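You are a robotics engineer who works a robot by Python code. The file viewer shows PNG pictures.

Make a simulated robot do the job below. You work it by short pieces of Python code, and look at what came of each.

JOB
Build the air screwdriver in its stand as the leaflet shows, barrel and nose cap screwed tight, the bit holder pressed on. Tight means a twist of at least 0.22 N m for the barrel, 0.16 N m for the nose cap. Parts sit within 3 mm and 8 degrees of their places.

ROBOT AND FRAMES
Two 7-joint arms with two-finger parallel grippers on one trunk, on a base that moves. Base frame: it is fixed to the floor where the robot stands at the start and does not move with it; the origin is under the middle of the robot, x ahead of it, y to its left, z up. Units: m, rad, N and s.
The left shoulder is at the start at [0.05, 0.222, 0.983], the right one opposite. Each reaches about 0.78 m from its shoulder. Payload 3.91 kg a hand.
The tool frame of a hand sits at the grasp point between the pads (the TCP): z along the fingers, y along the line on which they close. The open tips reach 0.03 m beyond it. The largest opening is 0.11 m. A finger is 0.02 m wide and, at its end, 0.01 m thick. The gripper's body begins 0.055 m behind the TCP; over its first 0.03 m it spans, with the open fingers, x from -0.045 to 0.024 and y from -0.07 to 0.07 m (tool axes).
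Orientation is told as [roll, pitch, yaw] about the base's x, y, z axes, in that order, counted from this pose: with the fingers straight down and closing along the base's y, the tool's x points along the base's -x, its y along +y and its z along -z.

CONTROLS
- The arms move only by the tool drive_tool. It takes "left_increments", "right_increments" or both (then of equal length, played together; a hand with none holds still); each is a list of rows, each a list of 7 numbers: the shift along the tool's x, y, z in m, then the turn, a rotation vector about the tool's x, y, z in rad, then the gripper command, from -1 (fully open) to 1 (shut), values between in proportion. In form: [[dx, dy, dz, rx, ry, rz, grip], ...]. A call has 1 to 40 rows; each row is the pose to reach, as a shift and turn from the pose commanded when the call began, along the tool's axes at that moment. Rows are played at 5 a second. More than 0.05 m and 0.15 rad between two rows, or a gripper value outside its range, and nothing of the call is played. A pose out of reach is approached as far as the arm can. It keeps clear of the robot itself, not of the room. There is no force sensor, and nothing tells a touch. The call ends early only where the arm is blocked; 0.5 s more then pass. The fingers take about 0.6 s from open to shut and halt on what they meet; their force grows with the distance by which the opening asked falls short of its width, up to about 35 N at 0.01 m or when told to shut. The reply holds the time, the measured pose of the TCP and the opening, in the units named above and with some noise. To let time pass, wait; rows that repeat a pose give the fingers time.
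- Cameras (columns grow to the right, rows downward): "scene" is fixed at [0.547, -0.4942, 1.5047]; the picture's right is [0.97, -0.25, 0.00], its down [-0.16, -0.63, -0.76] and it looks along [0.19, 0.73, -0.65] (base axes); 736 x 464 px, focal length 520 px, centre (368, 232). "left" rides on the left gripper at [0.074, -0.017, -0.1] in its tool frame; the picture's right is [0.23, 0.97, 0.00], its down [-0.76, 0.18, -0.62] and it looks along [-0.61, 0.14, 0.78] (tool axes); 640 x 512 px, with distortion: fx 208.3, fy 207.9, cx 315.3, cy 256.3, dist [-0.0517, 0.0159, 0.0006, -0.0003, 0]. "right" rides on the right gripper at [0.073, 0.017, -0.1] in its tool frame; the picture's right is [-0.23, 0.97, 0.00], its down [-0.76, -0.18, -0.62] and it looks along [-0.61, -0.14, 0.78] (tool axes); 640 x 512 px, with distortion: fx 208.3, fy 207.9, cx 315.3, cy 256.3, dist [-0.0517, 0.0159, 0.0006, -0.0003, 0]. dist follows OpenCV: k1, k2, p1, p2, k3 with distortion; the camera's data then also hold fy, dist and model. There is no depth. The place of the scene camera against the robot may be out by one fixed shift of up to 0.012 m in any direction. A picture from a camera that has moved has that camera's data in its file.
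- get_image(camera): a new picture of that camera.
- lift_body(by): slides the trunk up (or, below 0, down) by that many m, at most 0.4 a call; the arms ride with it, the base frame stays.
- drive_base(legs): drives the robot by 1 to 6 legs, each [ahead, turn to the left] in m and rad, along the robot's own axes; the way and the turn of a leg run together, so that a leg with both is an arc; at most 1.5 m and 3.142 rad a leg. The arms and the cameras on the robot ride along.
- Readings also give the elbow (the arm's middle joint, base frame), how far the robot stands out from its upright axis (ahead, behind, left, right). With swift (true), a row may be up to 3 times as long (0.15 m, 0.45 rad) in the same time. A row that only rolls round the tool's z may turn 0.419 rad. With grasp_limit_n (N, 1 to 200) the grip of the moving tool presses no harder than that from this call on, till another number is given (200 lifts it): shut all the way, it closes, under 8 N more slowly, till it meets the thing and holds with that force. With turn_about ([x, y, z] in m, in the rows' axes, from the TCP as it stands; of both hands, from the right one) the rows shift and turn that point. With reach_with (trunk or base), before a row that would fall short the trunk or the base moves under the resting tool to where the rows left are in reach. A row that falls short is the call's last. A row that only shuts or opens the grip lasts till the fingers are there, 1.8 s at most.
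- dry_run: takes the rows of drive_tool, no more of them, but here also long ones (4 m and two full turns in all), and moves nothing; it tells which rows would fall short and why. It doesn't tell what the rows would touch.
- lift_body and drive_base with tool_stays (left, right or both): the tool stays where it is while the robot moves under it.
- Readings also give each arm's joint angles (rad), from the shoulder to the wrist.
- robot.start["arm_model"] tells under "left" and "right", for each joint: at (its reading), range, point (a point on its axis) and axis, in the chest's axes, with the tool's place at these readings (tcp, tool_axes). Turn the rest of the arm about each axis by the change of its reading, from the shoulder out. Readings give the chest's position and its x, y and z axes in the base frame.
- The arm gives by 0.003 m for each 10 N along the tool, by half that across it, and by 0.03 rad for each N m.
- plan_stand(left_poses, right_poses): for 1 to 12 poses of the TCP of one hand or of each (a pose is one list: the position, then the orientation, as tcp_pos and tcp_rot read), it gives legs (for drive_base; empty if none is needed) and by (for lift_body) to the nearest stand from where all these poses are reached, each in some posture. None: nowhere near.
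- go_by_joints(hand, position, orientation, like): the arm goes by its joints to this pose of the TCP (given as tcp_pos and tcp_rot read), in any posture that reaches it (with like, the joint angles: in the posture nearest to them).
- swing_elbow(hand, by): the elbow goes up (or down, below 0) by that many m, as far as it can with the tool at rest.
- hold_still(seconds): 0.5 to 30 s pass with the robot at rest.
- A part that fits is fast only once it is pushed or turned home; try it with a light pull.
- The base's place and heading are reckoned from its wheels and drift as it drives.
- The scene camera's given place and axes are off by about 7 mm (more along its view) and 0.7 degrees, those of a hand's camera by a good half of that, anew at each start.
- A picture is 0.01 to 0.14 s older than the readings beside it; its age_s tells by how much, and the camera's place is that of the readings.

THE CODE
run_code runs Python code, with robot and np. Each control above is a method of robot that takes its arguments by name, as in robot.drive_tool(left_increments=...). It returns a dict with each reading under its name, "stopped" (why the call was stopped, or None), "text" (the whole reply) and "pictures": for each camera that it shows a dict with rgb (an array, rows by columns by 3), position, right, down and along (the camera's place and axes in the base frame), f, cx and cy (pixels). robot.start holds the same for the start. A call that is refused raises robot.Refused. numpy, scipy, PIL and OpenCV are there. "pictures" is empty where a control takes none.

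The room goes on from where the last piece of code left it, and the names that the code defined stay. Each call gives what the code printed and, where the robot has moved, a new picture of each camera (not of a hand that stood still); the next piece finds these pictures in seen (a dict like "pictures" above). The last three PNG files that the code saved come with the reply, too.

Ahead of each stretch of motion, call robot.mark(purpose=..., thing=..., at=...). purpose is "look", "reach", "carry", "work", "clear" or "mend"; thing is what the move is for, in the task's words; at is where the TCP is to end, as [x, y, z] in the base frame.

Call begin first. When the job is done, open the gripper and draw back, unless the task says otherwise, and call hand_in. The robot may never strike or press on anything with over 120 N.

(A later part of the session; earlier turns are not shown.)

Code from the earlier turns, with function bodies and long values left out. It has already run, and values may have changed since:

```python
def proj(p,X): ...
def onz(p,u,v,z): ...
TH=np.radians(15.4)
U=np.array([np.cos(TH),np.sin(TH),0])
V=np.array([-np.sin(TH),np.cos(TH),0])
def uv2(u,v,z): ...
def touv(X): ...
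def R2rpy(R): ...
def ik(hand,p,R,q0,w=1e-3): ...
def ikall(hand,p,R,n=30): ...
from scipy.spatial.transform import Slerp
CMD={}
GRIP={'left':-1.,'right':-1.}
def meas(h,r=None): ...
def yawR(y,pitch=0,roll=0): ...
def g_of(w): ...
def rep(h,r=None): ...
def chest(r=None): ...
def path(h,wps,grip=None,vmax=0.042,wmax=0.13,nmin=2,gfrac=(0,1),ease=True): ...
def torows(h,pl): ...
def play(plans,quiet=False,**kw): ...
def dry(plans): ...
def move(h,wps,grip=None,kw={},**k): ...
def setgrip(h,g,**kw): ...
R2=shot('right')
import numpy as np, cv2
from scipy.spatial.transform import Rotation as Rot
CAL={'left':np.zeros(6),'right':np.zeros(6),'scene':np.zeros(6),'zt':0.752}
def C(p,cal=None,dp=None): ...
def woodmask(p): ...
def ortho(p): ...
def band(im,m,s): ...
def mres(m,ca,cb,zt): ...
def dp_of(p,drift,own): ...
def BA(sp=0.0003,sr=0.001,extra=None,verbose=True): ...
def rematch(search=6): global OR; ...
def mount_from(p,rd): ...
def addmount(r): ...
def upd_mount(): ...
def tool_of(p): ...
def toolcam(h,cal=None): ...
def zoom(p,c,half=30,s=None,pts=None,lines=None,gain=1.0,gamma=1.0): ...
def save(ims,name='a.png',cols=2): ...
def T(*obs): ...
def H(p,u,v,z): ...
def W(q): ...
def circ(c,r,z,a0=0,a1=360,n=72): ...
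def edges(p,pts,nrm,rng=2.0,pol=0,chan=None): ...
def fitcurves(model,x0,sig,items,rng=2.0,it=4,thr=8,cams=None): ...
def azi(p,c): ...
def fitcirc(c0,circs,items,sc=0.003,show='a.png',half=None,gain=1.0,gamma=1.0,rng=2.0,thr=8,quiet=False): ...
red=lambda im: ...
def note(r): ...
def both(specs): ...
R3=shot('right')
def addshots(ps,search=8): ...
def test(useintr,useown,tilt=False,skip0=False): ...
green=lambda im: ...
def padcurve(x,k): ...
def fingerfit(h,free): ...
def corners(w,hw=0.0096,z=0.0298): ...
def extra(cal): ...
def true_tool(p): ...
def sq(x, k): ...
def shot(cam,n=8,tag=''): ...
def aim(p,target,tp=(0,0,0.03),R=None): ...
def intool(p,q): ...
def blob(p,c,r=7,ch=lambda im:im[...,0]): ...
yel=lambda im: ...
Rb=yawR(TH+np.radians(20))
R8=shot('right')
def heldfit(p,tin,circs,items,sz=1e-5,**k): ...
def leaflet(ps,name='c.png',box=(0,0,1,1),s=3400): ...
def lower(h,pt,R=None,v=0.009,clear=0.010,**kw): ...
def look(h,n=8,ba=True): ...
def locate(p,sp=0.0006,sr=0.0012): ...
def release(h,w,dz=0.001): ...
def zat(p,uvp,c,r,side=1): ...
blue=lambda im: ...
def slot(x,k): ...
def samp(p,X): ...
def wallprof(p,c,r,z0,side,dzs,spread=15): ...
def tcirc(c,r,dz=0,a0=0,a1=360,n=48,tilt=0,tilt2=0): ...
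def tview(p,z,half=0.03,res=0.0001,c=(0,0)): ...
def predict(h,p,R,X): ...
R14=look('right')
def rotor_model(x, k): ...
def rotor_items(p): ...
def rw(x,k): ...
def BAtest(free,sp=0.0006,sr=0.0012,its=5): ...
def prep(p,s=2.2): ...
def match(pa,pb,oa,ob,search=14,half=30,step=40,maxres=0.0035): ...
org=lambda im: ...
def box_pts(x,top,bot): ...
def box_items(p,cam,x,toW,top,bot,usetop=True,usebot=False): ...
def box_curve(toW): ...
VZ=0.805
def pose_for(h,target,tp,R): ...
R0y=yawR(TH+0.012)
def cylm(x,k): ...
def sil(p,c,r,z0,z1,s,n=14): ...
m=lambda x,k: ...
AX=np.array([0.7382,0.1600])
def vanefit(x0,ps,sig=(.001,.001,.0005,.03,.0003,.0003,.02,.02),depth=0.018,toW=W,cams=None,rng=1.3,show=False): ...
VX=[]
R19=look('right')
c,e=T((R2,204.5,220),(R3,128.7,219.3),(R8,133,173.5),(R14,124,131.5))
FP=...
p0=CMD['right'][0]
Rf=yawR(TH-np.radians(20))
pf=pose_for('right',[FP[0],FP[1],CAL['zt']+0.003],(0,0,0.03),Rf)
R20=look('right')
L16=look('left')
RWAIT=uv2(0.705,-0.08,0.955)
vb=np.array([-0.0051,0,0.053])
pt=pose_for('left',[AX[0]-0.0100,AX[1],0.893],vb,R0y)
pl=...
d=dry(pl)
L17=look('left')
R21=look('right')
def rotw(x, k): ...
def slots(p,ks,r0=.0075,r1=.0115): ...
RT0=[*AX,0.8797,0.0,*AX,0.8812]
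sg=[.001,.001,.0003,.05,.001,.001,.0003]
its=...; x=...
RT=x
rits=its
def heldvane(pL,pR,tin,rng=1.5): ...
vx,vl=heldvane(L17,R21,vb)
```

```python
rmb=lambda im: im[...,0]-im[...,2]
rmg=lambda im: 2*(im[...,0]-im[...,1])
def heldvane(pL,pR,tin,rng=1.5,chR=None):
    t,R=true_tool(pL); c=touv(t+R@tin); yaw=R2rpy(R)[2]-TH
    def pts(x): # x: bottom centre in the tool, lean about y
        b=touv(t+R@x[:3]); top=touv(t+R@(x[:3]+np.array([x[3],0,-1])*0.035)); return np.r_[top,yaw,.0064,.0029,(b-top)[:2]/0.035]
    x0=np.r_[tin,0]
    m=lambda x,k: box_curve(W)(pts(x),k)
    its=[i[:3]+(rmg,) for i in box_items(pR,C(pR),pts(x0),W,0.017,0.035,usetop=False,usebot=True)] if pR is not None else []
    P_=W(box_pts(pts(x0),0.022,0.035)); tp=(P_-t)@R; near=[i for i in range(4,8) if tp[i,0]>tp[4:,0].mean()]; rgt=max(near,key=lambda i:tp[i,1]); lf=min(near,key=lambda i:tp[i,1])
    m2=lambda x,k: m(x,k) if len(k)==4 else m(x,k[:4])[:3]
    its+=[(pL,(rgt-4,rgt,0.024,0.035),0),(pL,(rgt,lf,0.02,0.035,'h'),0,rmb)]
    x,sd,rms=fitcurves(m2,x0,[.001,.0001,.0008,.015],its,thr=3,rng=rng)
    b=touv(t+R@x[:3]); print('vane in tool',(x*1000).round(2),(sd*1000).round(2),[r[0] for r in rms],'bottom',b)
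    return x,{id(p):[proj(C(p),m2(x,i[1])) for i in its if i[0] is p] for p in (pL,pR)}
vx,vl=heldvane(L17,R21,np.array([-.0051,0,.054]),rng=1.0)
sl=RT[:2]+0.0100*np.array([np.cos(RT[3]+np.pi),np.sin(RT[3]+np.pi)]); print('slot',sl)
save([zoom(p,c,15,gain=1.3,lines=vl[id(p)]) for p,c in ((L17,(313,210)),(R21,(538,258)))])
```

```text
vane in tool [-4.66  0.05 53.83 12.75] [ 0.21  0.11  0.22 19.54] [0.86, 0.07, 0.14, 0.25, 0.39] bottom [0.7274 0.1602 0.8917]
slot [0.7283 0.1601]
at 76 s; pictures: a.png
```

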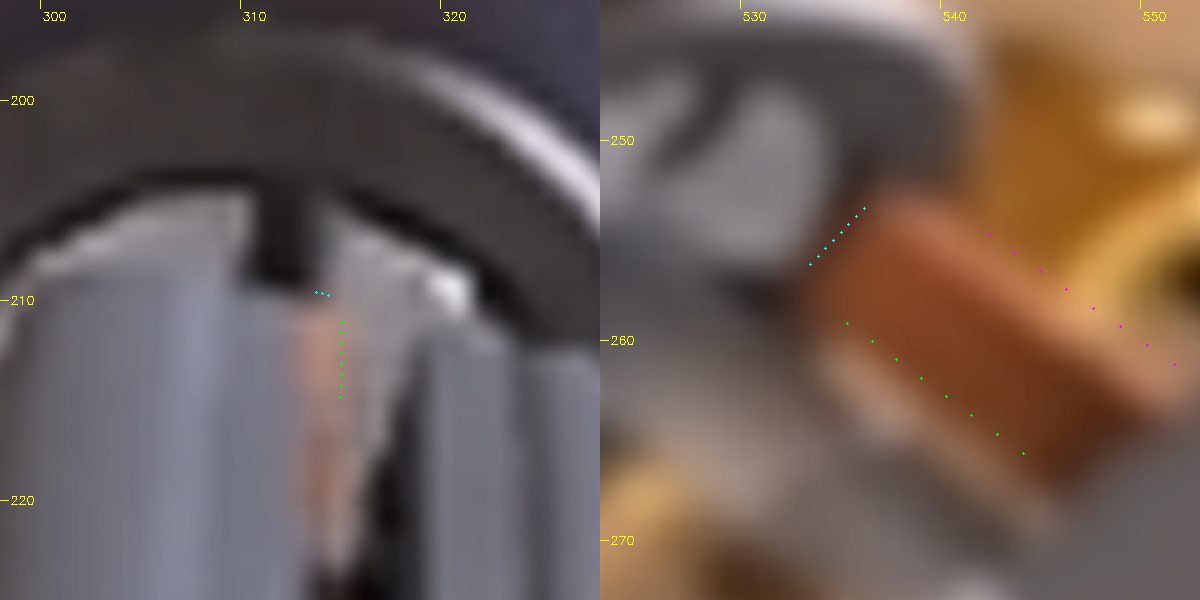

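```python
vb=np.array([-0.0052,0,0.0538])
pt=aim(L17,[0.7280,0.1603,0.877],vb)
robot.mark(purpose='carry',thing='first vane into its slot',at=(pt-[0,0,0.018]).tolist())
move('left',[(pt,R0y)],vmax=0.005)
L18=look('left'); t,R=true_tool(L18); print(touv(t+R@vb)); R22=shot('right'); R22['own']=R21['own']; addshots([R22]); locate(R22)
save([zoom(L18,(315,212),20,gain=1.3),zoom(R22,(530,256),20,gain=1.3)])
```

```text
left t 77.0 tcp [0.6551 0.3479 0.9311] uv [0.724  0.1614 0.9311] rpy [0.0, 0.003, 0.28] w 0.0023 q [ 1.65  0.29 -1.59  1.69  1.65 -1.57  1.4 ] stopped None ('meas-cmd mm', array([ 1.2,  0.4, -0.1]))
left true [0.723  0.1601 0.9313] [0.0007 0.0012 0.2782] true-cmd [ 0.3 -1.3  0.1]
[0.7281 0.1602 0.8775]
at 77 s; pictures: scene, left, a.png
```

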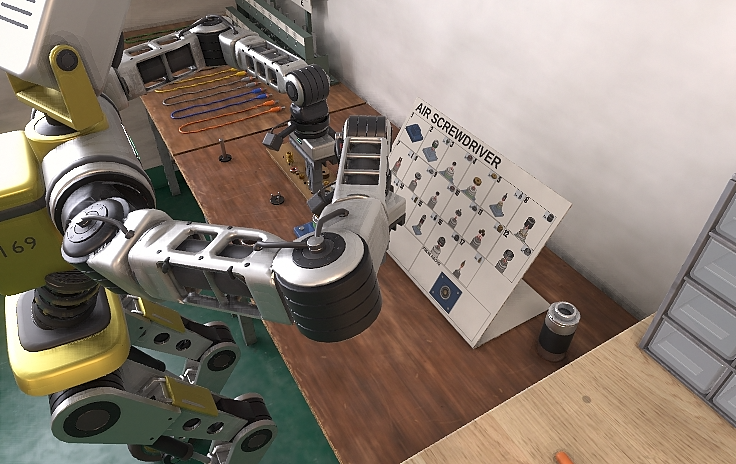

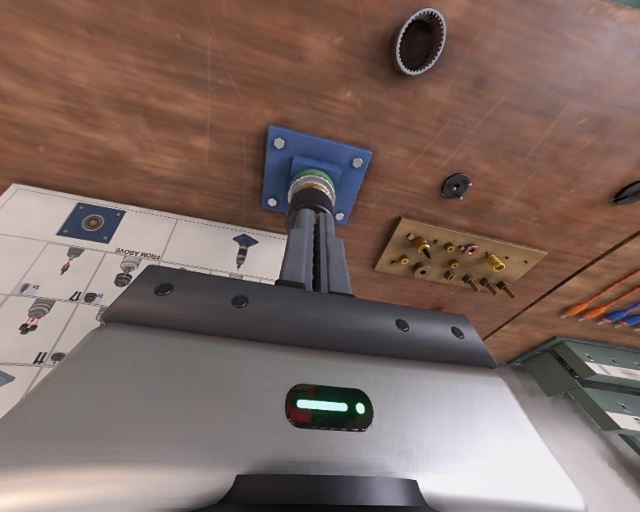

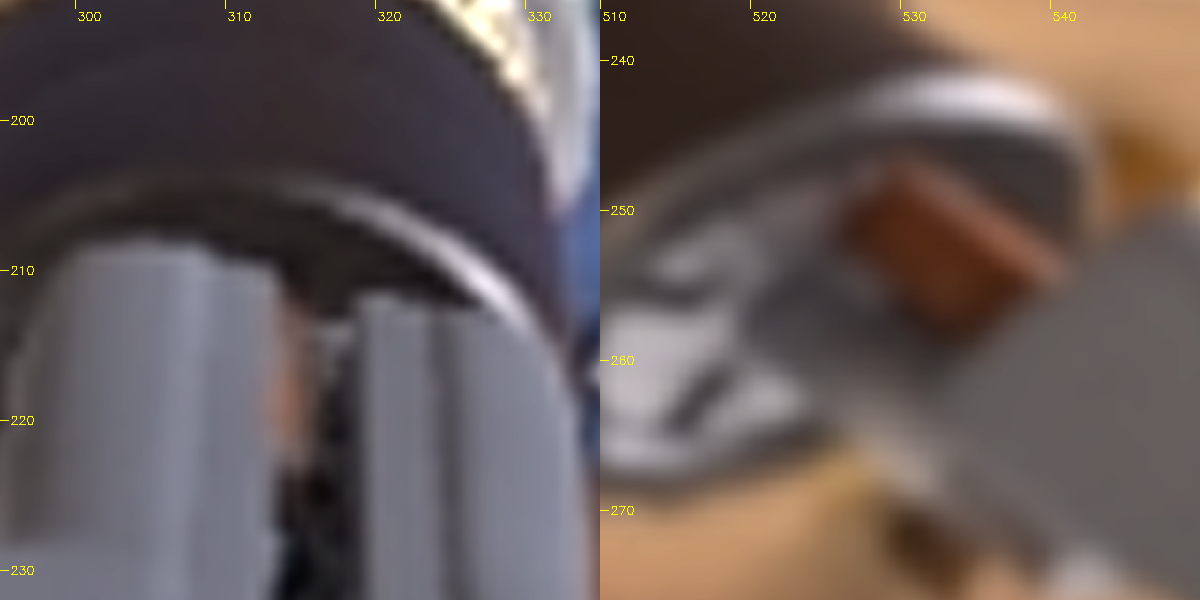

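```python
def vane_finish(R,out):
    """out: bench direction away from the shaft"""
    p0=CMD['left'][0]; p1=np.r_[p0[:2],0.9140]
    pl=path('left',[(p1,R)],vmax=0.007); play({'left':pl+[(p1,R,GRIP['left'])]},quiet=False)
    robot.mark(purpose='clear',thing='vane',at=(p1+[0,0,0.04]).tolist())
    play({'left':[(p1,R,g_of(0.012)),(p1+W([*out,0])*0.001,R,g_of(0.012))]},quiet=True)
    return p1
def to_vane(k,xoff,p1,R,out):
    pv=W([*VX[k][:2],VZ-0.012])-R0y@np.array([xoff,0,0.03])-W([-0.0005,-0.0021,0.0008])
    robot.mark(purpose='reach',thing='next vane',at=pv.tolist())
    Rm=Slerp([0,1],Rot.from_matrix([R,R0y]))
    move('left',[(p1+[0,0,0.036]+W([*out,0])*0.004,R),(uv2(0.775,0.29,0.95),Rm(0.5).as_matrix()),(pv+[0,0,0.032]-V*0.004,R0y),(pv+[0,0,0.014],R0y),(pv,R0y)],grip=g_of(0.016),gfrac=(0.2,0.25),vmax=0.036)
    p=look('left'); x,ims=vanefit(VX[k],[p],sig=(.001,.001,1e-5,.02,1e-5,1e-5,.01,.01)); print('in tool',intool(p,x[:3])*1000); return p,x,ims
p1=vane_finish(R0y,(-1,0))
L19,x,ims=to_vane(1,0.0056,p1,R0y,(-1,0))
R23=shot('right'); R23['own']=R22['own']; R23['dp']=R22['dp']
save(ims+[zoom(R23,(525,256),20,gain=1.3)])
```

```text
left t 78.2 tcp [0.6547 0.3473 0.9135] uv [0.7234 0.161  0.9135] rpy [0.0, 0.001, 0.28] w 0.0023 q [ 1.62  0.29 -1.61  1.7   1.62 -1.54  1.4 ] stopped None ('meas-cmd mm', array([ 0.8, -0.2, -0.5]))
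left t 82.6 tcp [0.6867 0.6735 0.8216] uv [0.8409 0.467  0.8216] rpy [-0.001, 0.001, 0.278] w 0.0153 q [ 1.42  0.8  -1.63  1.26  1.52 -1.38  0.46] stopped None ('meas-cmd mm', array([ 0.2,  0.2, -0.6]))
<string>:22: RuntimeWarning: overflow encountered in cast
left true [0.8396 0.4649 0.822 ] [-0.0001  0.0008  0.2776] true-cmd [-1.  -1.9 -0.2]
vane [834.93 464.46 804.79  17.57   6.64   3.05  15.56  27.99] [ 0.25  0.13  0.01 22.64  0.01  0.01 10.11 14.16] 0.33499999999999996
in tool [ 4.7036 -0.4364 17.195 ]
at 83 s; pictures: scene, left, a.png
```

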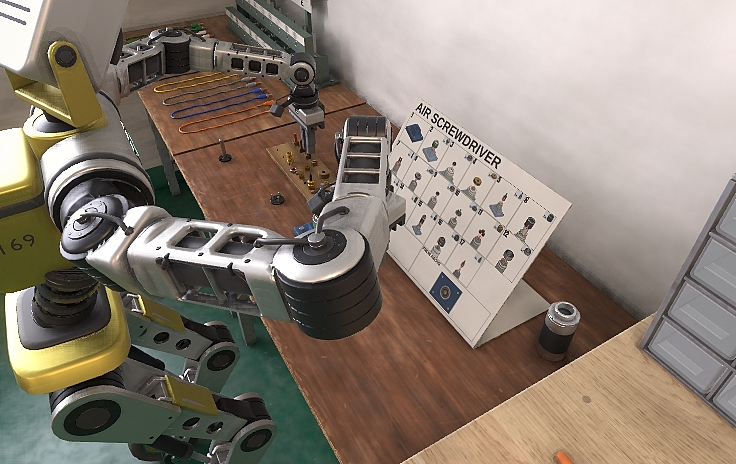

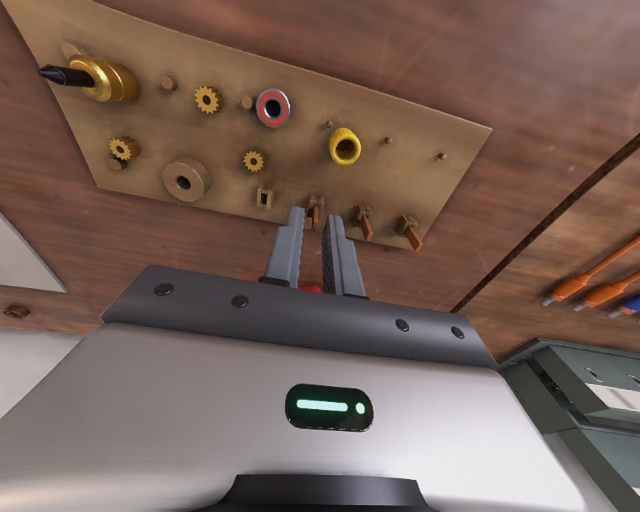

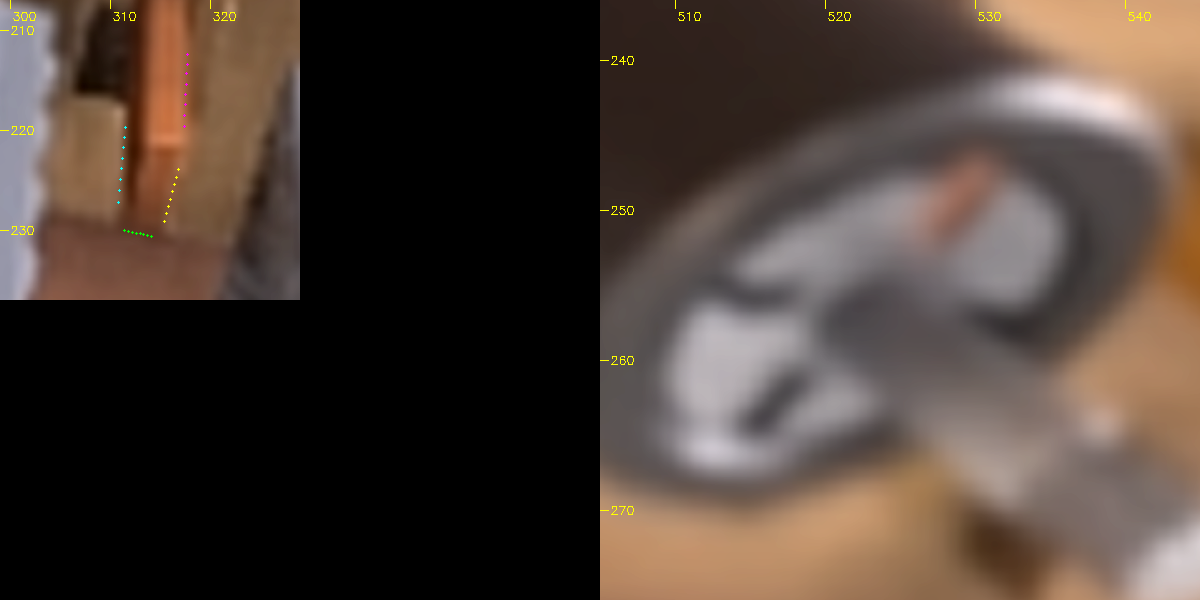

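```python
def onplane_tool(h,u,v,z):
    return onz(toolcam(h),u,v,z)
print('near top edge',onplane_tool('left',315.6,221.8,0.0172)*1000)
def vane_carry(slot_k,xoff,R):
    robot.mark(purpose='reach',thing='vane',at=CMD['left'][0].tolist())
    setgrip('left',1.0,grasp_limit_n=12)
    d=np.array([np.cos(RT[3]+slot_k*np.pi/2),np.sin(RT[3]+slot_k*np.pi/2)]); s=RT[:2]+0.0100*d
    pt=W([*s,0.893])-R@np.array([xoff,0,0.0535])-W([0.0001,-0.0011,-0.0004]); p0=CMD['left'][0]
    Rm=Slerp([0,1],Rot.from_matrix([R0y,R]))
    robot.mark(purpose='carry',thing='vane to its slot',at=pt.tolist())
    pl=path('left',[(p0+[0,0,0.012],R0y)],vmax=0.006,ease=False)
    c0=CMD['left']; CMD['left']=(pl[-1][0],R0y)
    pl+=path('left',[(p0+[0,0,0.05],R0y),(uv2(0.785,0.31,0.965),Rm(0.55).as_matrix()),(pt+[0,0,0.03]+W([*d,0])*0.003+V*0.006,R),(pt,R)],vmax=0.036); CMD['left']=c0
    play({'left':pl}); return s
s=vane_carry(0,0.0052,R0y)
L20=look('left'); R24=look('right'); print(s)
t,R=true_tool(L20); print('vane bottom',touv(t+R@np.array([0.0052,0,0.053])))
save([zoom(L20,(315,205),25,gain=1.3),zoom(R24,(527,262),20,gain=1.3)])
```

```text
near top edge [ 8.0541 -0.0361 17.2   ]
left t 84.0 tcp [0.6865 0.6723 0.8221] uv [0.8404 0.4659 0.8221] rpy [0.0, 0.001, 0.278] w 0.0023 q [ 1.42  0.8  -1.63  1.26  1.52 -1.38  0.47] stopped None ('meas-cmd mm', array([ 0. , -1. , -0.1]))
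left t 87.8 tcp [0.6843 0.3565 0.9472] uv [0.7544 0.162  0.9472] rpy [0.0, 0.0, 0.278] w 0.0024 q [ 1.65  0.26 -1.55  1.56  1.64 -1.61  1.29] stopped None ('meas-cmd mm', array([0.9, 0.6, 0.3]))
left true [0.7531 0.1607 0.9465] [-0.0005 -0.0006  0.2773] true-cmd [-0.2 -0.9 -0.4]
right true [ 0.7052 -0.08    0.9563] [-0.0005  0.0015  0.6167] true-cmd [ 0.2 -0.   1.3]
[0.7482 0.1605]
vane bottom [0.748  0.1607 0.8935]
at 88 s; pictures: scene, left, a.png
```

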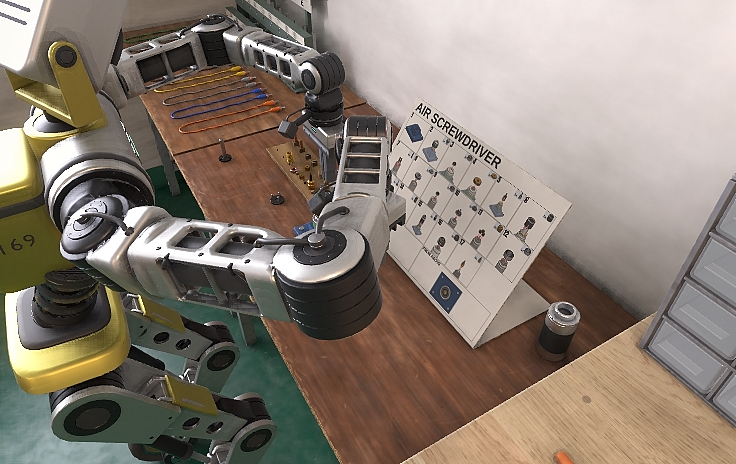

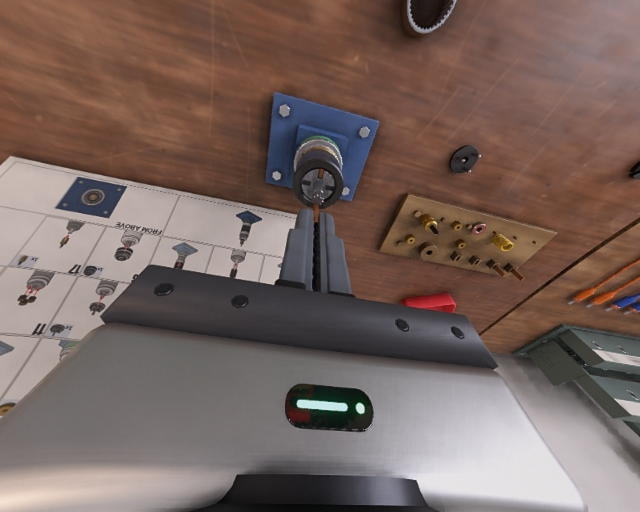

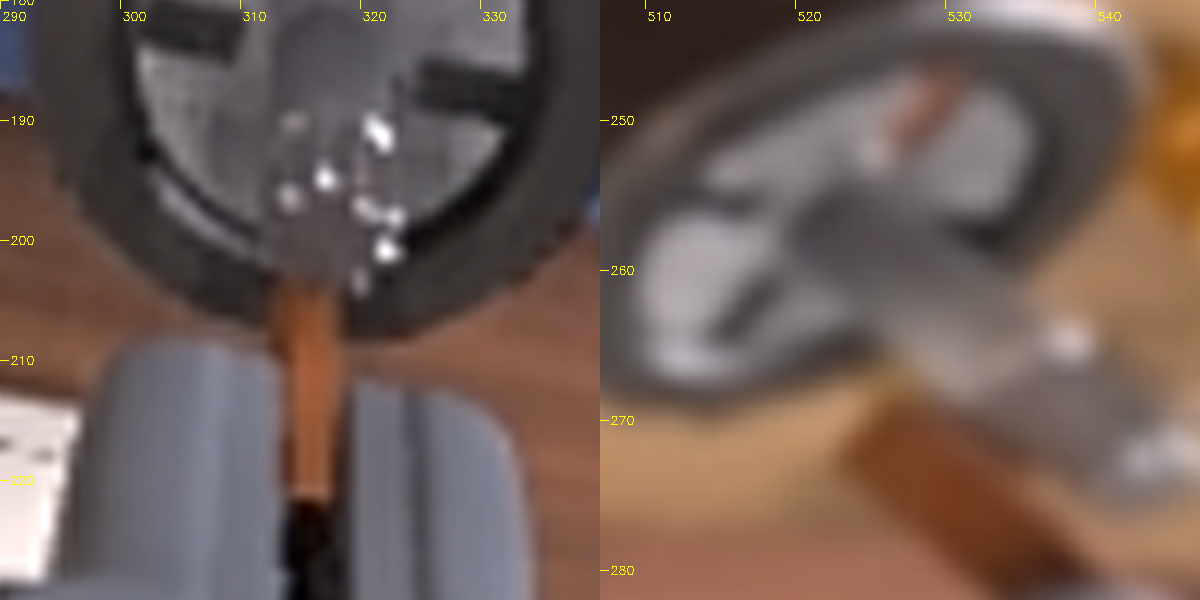

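```python
def vane_outline(pL,tin,lean=0):
    t,R=true_tool(pL); b=touv(t+R@tin); top=touv(t+R@(tin+np.array([lean,0,-1])*0.0355)); xx=np.r_[top,R2rpy(R)[2]-TH,.0064,.0029,(b-top)[:2]/0.0355]; return xx,b
def vlines(p,xx): return [proj(C(p),box_curve(W)(xx,i[1])) for i in box_items(p,C(p),xx,W,0.012,0.0355,usetop=False,usebot=True)]
its=slots(L20,(1,3))+[(L20,('r',k),0) for k in (1,3)]+[(L20,('t',a,b),0) for a,b in ((30,75),(105,165),(195,255),(285,330))]+slots(R24,(0,3))+[(R24,('c',-20,40),0),(L20,('c',20,80),0),(L20,('c',280,340),0)]
RT,sd,rms=fitcurves(rotw,RT,[.001,.001,.0004,.05,.001,.001,.0004],its,thr=5,rng=1.3); print((RT*1000).round(2),(sd*1000).round(2),[r[0] for r in rms])
vb=np.array([0.00485,0,0.0527]); xx,b_=vane_outline(L20,vb); s=RT[:2]+0.01*np.array([np.cos(RT[3]),np.sin(RT[3])]); print('vane',b_,'slot',s)
save([zoom(L20,(317,192),25,gain=1.3,lines=[proj(C(L20),rotw(RT,i[1])) for i in its if i[0] is L20]+vlines(L20,xx)),zoom(R24,(525,268),20,gain=1.3,lines=vlines(R24,xx)+[proj(C(R24),rotw(RT,i[1])) for i in its if i[0] is R24])])
```

```text
[738.31 160.24 881.01  14.53 738.36 160.59 881.84] [0.08 0.06 0.19 7.47 0.18 0.09 0.28] [0.11, 0.09, 0.04, 0.07, 0.14, 0.05, 0.19, 0.12, 0.19, 0.11, 0.15, 0.14, 0.14, 0.57, 0.2, 0.17, 0.26]
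vane [0.7483 0.1607 0.8938] slot [0.7483 0.1604]
at 88 s; pictures: a.png
```

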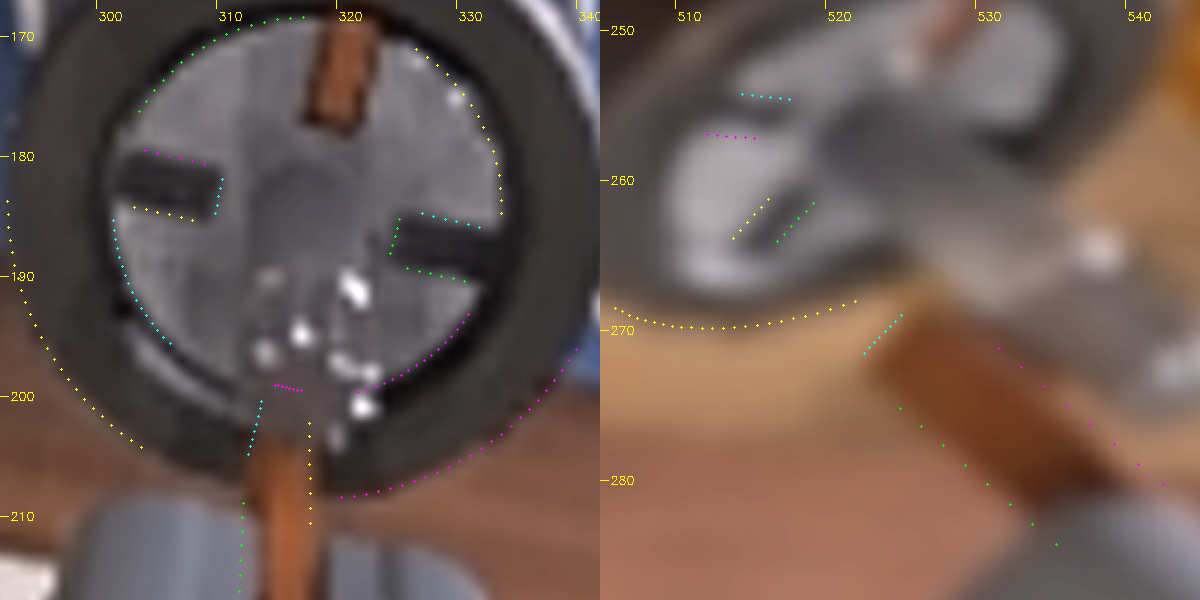

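```python
def vane_in(p,s,vb,R):
    pt=aim(p,[*s,0.893],vb); pt[2]=0.9135
    robot.mark(purpose='carry',thing='vane into its slot',at=pt.tolist())
    move('left',[(np.r_[pt[:2],CMD['left'][0][2]-0.006],R),(pt,R)],vmax=0.006)
    q=look('left'); r_=look('right'); t,Rt=true_tool(q); print(touv(t+Rt@vb))
    save([zoom(q,(315,215),25,gain=1.3),zoom(r_,(527,260),20,gain=1.3)]); return q,r_
L21,R25=vane_in(L20,s+[-0.0001,0.0002],vb,R0y)
```

```text
left t 89.7 tcp [0.6841 0.3557 0.9131] uv [0.754  0.1613 0.9131] rpy [0.0, 0.001, 0.278] w 0.0024 q [ 1.59  0.26 -1.58  1.56  1.59 -1.56  1.3 ] stopped None ('meas-cmd mm', array([ 0.8, -0.1, -0.4]))
left true [0.7531 0.1604 0.9131] [-0.0005 -0.      0.2771] true-cmd [-0.1 -1.2 -0.4]
right true [ 0.7052 -0.08    0.9563] [-0.0006  0.0014  0.6167] true-cmd [ 0.2 -0.   1.3]
[0.7482 0.1603 0.8604]
at 90 s; pictures: scene, left, a.png
```

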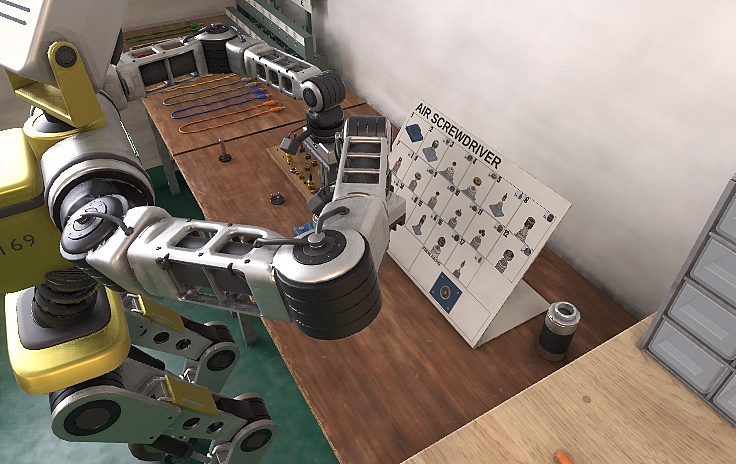

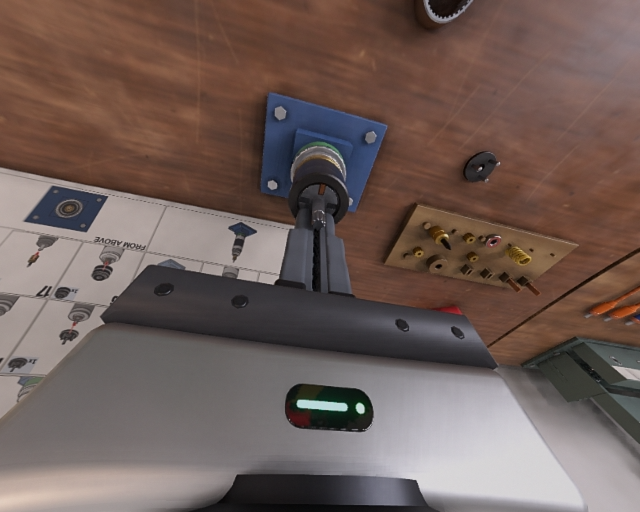

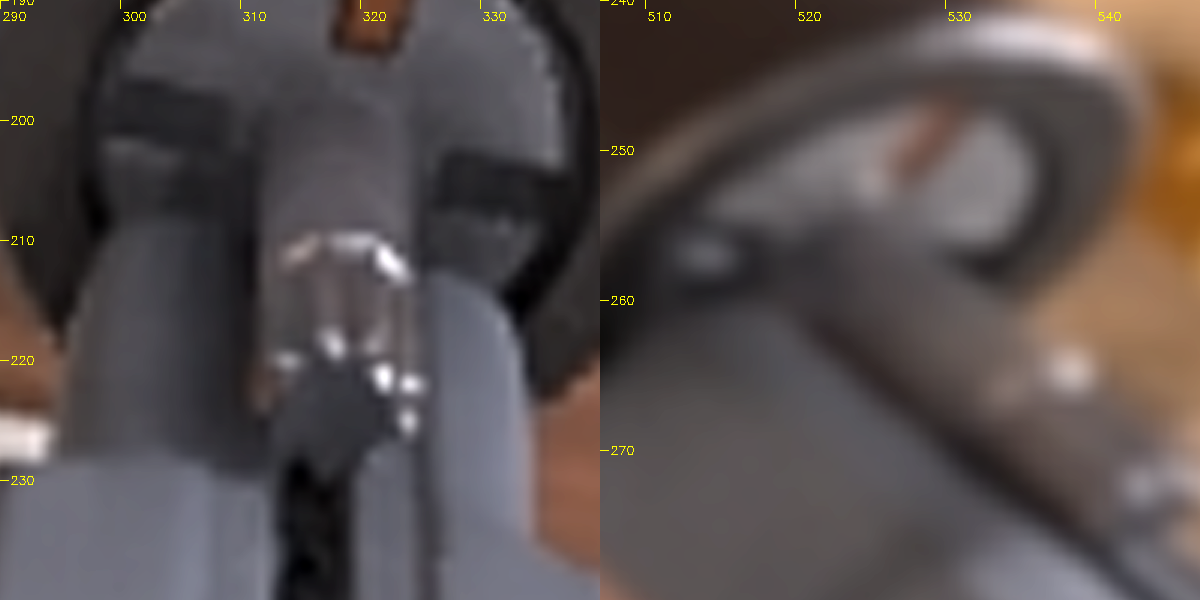

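```python
def vane_release(R,out):
    p1=CMD['left'][0]
    robot.mark(purpose='clear',thing='vane',at=(p1+[0,0,0.04]).tolist())
    play({'left':[(p1,R,g_of(0.012)),(p1+W([*out,0])*0.001,R,g_of(0.012))]},quiet=True); return p1
p1=vane_release(R0y,(1,0))
L22,x,ims=to_vane(2,-0.0052,p1,R0y,(1,0)); print('by multi-view',intool(L22,VX[2][:3])*1000)
R26=look('right')
save(ims+[zoom(R26,(525,256),20,gain=1.3)])
```

```text
left t 94.4 tcp [0.6648 0.7076 0.8218] uv [0.8288 0.5057 0.8218] rpy [0.0, 0.003, 0.278] w 0.0164 q [ 1.45  0.89 -1.68  1.27  1.56 -1.36  0.39] stopped None ('meas-cmd mm', array([-0.8,  0.9, -0.4]))
left true [0.8284 0.5035 0.8225] [0.001  0.0027 0.2767] true-cmd [-1.  -1.1  0.3]
vane [834.08 502.62 804.92  -3.44   6.47   2.72  -3.49   5.63] [ 0.21  0.1   0.01 19.98  0.01  0.01 10.08  9.86] 0.135
in tool [-5.6937 -0.9135 17.5767]
by multi-view [-5.7193 -0.958  17.5766]
right true [ 0.7051 -0.08    0.9561] [-0.0006  0.0019  0.6169] true-cmd [0.1 0.  1.1]
at 94 s; pictures: scene, left, a.png
```

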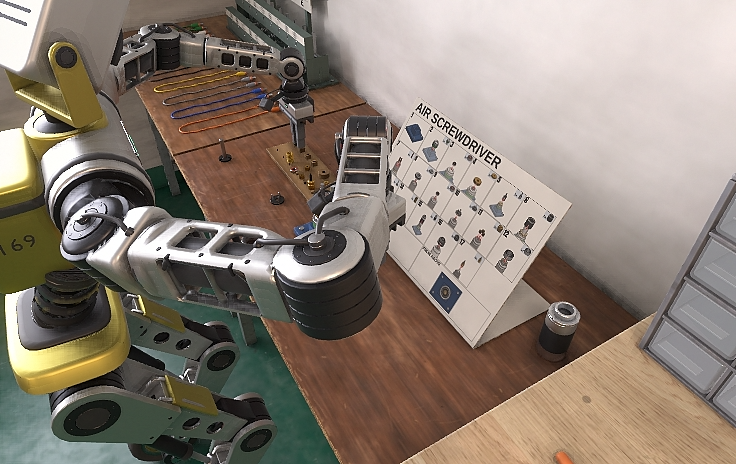

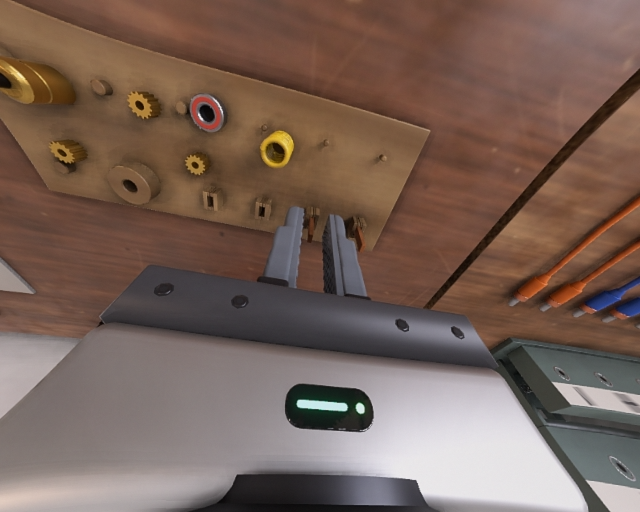

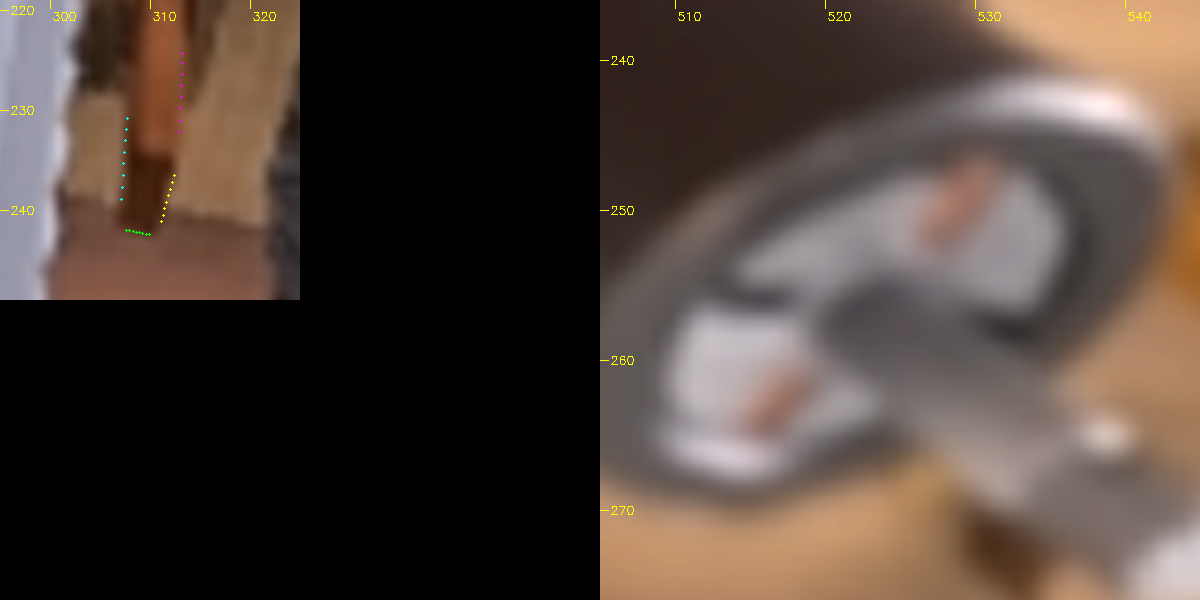

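```python
def grip_at(h,shift,limit):
    p0,R=CMD[h]; p1=p0+R@np.array(shift)
    return play({h:[(p1,R,GRIP[h]),(p1,R,1.0)]},grasp_limit_n=limit)
def vane_carry(slot_k,xoff,R,shift,off):
    robot.mark(purpose='reach',thing='vane',at=CMD['left'][0].tolist())
    grip_at('left',shift,12); q=look('left')
    d=np.array([np.cos(RT[3]+slot_k*np.pi/2),np.sin(RT[3]+slot_k*np.pi/2)]); s=RT[:2]+0.0100*d
    pt=W([*s,0.893])-R@np.array([xoff,0,0.0535])-W(off); p0=CMD['left'][0]
    Rm=Slerp([0,1],Rot.from_matrix([R0y,R]))
    robot.mark(purpose='carry',thing='vane to its slot',at=pt.tolist())
    pl=path('left',[(p0+[0,0,0.012],R0y)],vmax=0.006,ease=False)
    c0=CMD['left']; CMD['left']=(pl[-1][0],R0y)
    pl+=path('left',[(p0+[0,0,0.05],R0y),(uv2(0.785,0.33,0.965),Rm(0.55).as_matrix()),(pt+[0,0,0.03]+W([*d,0])*0.003+V*0.003,R),(pt,R)],vmax=0.036); CMD['left']=c0
    play({'left':pl}); return s,q
R9y=yawR(TH+0.016-np.pi/2)
s,L23=vane_carry(1,-0.0057,R9y,[0,-0.0008,0],[0.0004,-0.001,-0.0003]); print('in tool at grip',intool(L23,VX[2][:3])*1000)
L24=look('left'); R27=look('right')
vb=np.array([-0.0057,0,0.053]); xx,b_=vane_outline(L24,vb); print('vane',b_,'slot',s)
save([zoom(L24,(315,208),20,gain=1.3,lines=vlines(L24,xx)),zoom(R27,(535,262),20,gain=1.3,lines=vlines(R27,xx)),zoom(L24,(315,208),20,gain=1.3),zoom(L23,(315,225),20,gain=1.6)])
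```

```text
left t 95.5 tcp [0.6657 0.7069 0.8222] uv [0.8295 0.5047 0.8222] rpy [0.0, 0.001, 0.278] w 0.0019 q [ 1.45  0.88 -1.68  1.27  1.56 -1.36  0.39] stopped None ('meas-cmd mm', array([-0.1,  0.9,  0. ]))
left true [0.8289 0.5022 0.8226] [0.0015 0.0019 0.2767] true-cmd [-0.5 -1.6  0.4]
left t 99.8 tcp [0.6635 0.3671 0.9458] uv [0.7372 0.1777 0.9458] rpy [0.002, -0.002, -1.285] w 0.0021 q [ 1.63  0.33 -1.52  1.67  1.63 -1.63 -0.23] stopped None ('meas-cmd mm', array([-0.7,  0.6, -1. ]))
in tool at grip [-5.2319  0.2664 17.6563]
left true [0.7377 0.1761 0.9459] [ 0.0021 -0.0023 -1.2858] true-cmd [ 0.1 -0.9 -0.9]
right true [ 0.7052 -0.08    0.9564] [-0.0006  0.0012  0.6167] true-cmd [ 0.2 -0.   1.4]
vane [0.7379 0.1703 0.8929] slot [0.7382 0.1702]
at 100 s; pictures: scene, left, a.png
```

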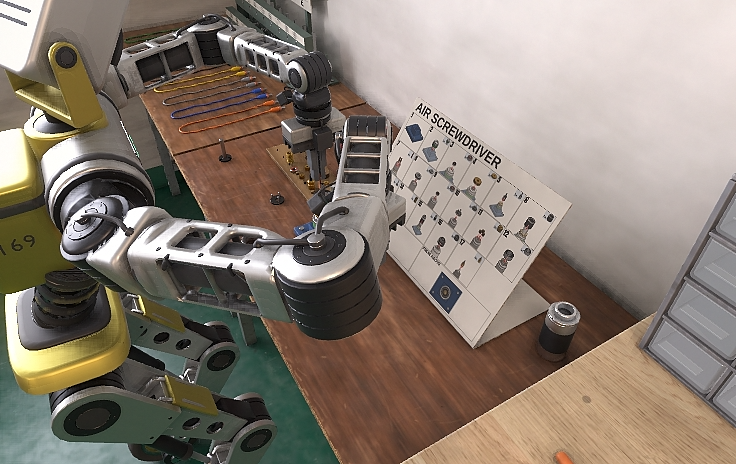

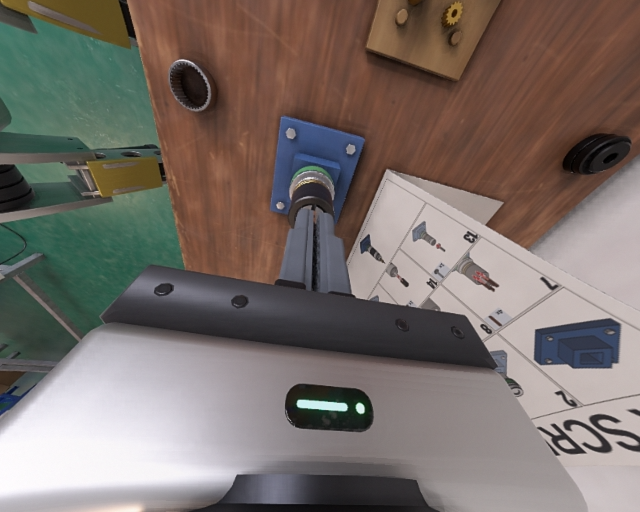

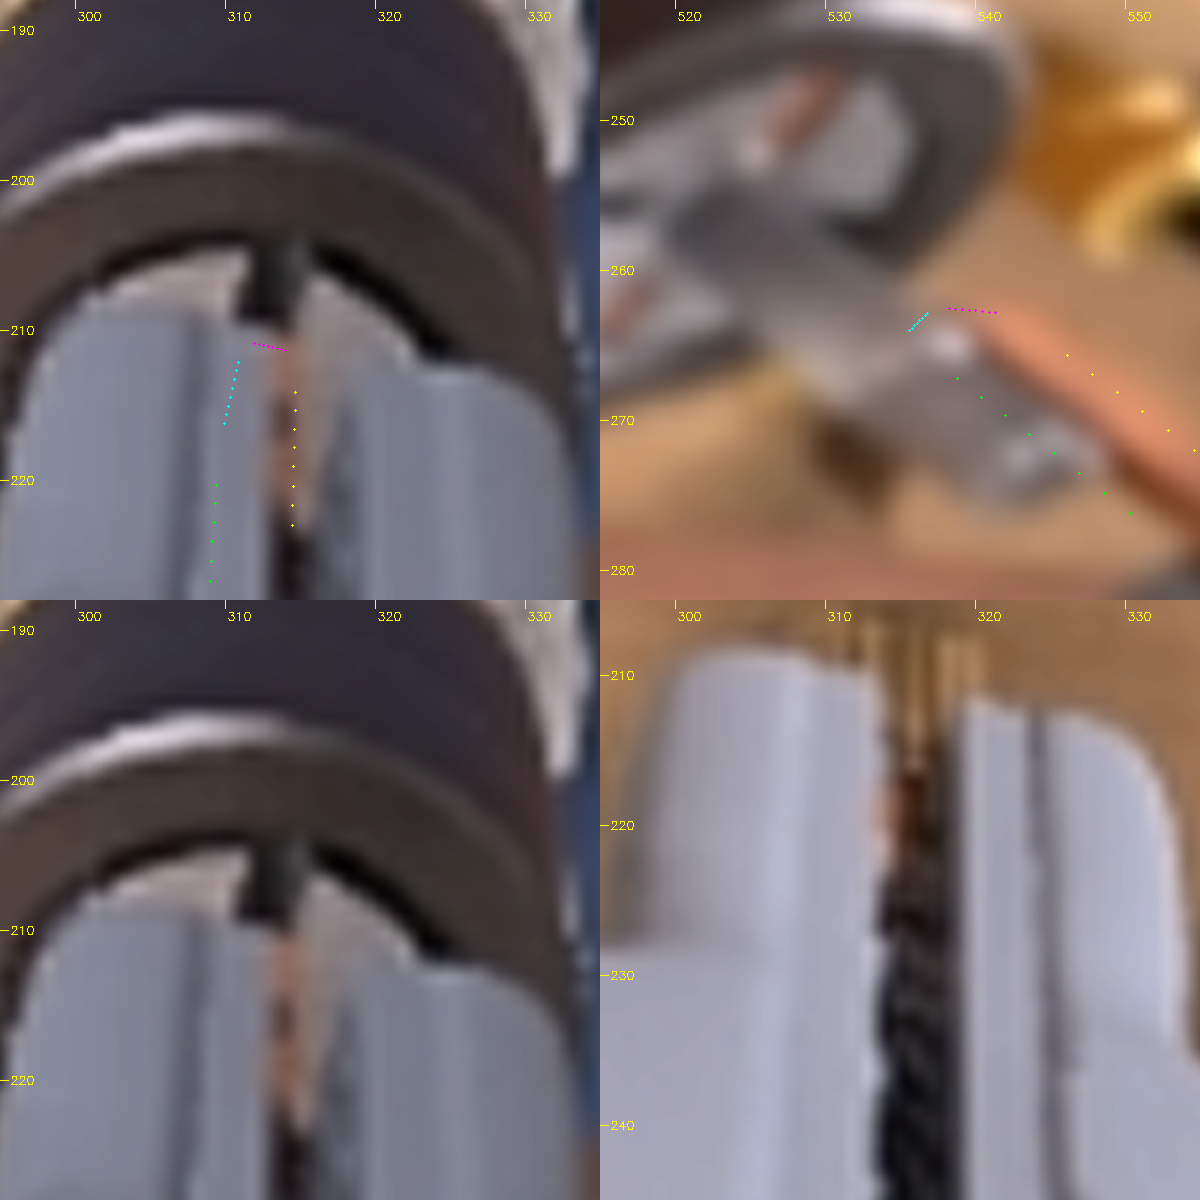

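```python
its=slots(L24,(1,),.0105,.0128)+[(L24,('t',a,b),0) for a,b in ((40,78),(102,140))]
x,sd,rms=fitcurves(rotw,RT,[.0005,.0005,.0002,.02,.001,.001,.0004],its,thr=5,rng=1.3); print((x*1000).round(2),(sd*1000).round(2),[r[0] for r in rms])
s=x[:2]+0.01*np.array([np.cos(x[3]+np.pi/2),np.sin(x[3]+np.pi/2)]); vb=np.array([-0.0050,0,0.053]); print(s,vane_outline(L24,vb)[1])
assert np.linalg.norm(s-[0.7382,0.1702])<0.0007
L25,R28=vane_in(L24,s+[-0.0002,0.0001],vb,R9y)
```

```text
[738.56 159.94 881.02  13.63 738.36 160.59 881.84] [ 0.14  0.14  0.2  14.35  1.    1.    0.4 ] [0.16, 0.23, 0.08, 0.09]
[0.7384 0.1699] [0.7379 0.171  0.8929]
left t 101.6 tcp [0.6649 0.3654 0.914 ] uv [0.7381 0.1757 0.914 ] rpy [0.002, -0.003, -1.285] w 0.0021 q [ 1.58  0.33 -1.58  1.67  1.58 -1.56 -0.22] stopped None ('meas-cmd mm', array([ 0.2, -0.3,  0.5]))
left true [0.7379 0.1754 0.9138] [ 0.0026 -0.0022 -1.2851] true-cmd [-0.1 -0.6  0.3]
right true [ 0.7052 -0.0801  0.9563] [-0.0006  0.0013  0.6167] true-cmd [ 0.2 -0.1  1.3]
[0.7381 0.1703 0.8608]
at 102 s; pictures: scene, left, a.png
```

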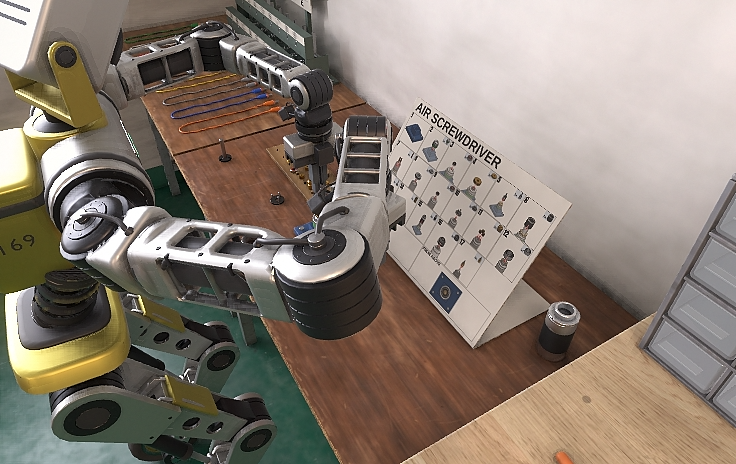

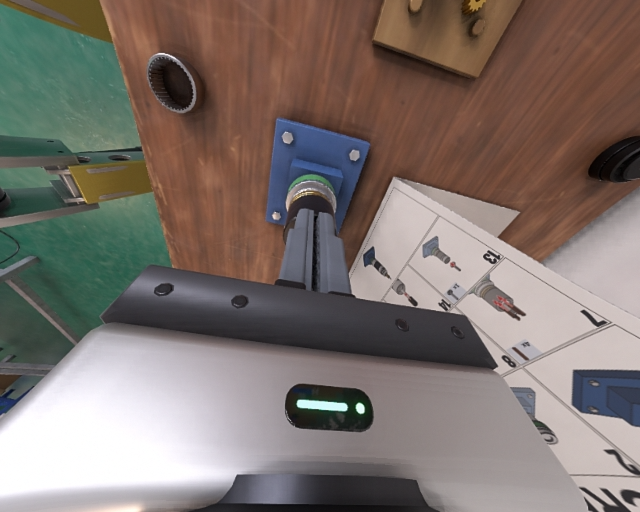

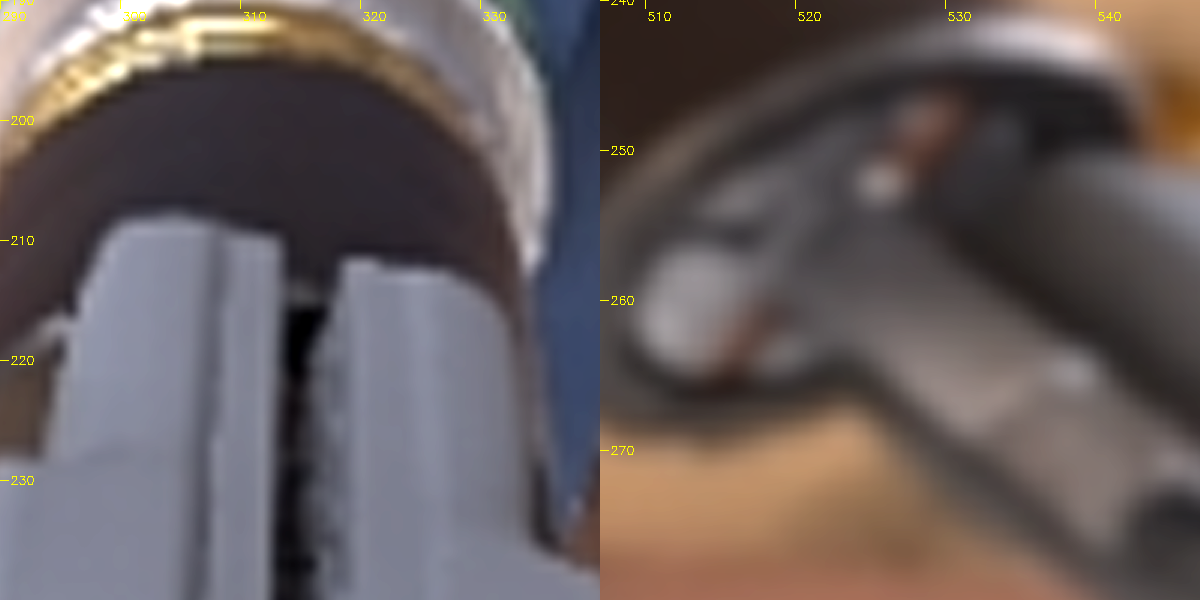

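```python
p1=vane_release(R9y,(0,1))
def to_vane(k,xoff,p1,R,out):
    pv=W([*VX[k][:2],VZ-0.012])-R0y@np.array([xoff,0,0.03])-W([-0.0008,-0.0016,0.0003])
    robot.mark(purpose='reach',thing='next vane',at=pv.tolist())
    Rm=Slerp([0,1],Rot.from_matrix([R,R0y]))
    move('left',[(p1+[0,0,0.036]+W([*out,0])*0.004,R),(uv2(0.775,0.33,0.95),Rm(0.45).as_matrix()),(pv+[0,0,0.032]-V*0.004,R0y),(pv+[0,0,0.014],R0y),(pv,R0y)],grip=g_of(0.016),gfrac=(0.2,0.25),vmax=0.036)
    p=look('left'); x,ims=vanefit(VX[k],[p],sig=(.001,.001,1e-5,.02,1e-5,1e-5,.01,.01)); print('in tool',intool(p,x[:3])*1000); return p,x,ims
VX[3][3:]=[0.01,.0064,.0029,0,0]
L26,x,ims=to_vane(3,0.0056,p1,R9y,(0,1)); print('by multi-view',intool(L26,VX[3][:3])*1000)
R29=look('right')
save(ims+[zoom(R29,(525,256),20,gain=1.3)])
```

```text
left t 106.4 tcp [0.6684 0.7455 0.8237] uv [0.8424 0.5412 0.8237] rpy [-0.001, 0.001, 0.275] w 0.0162 q [ 1.43  0.88 -1.63  1.13  1.56 -1.38  0.25] stopped None ('meas-cmd mm', array([ 2.3, -0.3,  1. ]))
left true [0.8406 0.5402 0.8226] [0.0009 0.0012 0.2762] true-cmd [ 0.4 -1.9 -0.1]
vane [834.07 540.39 804.89  -7.5    6.4    2.9   -2.17  19.28] [ 0.24  0.13  0.01 21.22  0.01  0.01 10.33 15.71] 0.33499999999999996
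in tool [ 6.5548  0.2089 17.755 ]
by multi-view [ 6.7487  0.2662 17.7553]
right true [ 0.7052 -0.08    0.9563] [-0.0006  0.0013  0.6168] true-cmd [ 0.2 -0.   1.3]
at 106 s; pictures: scene, left, a.png
```

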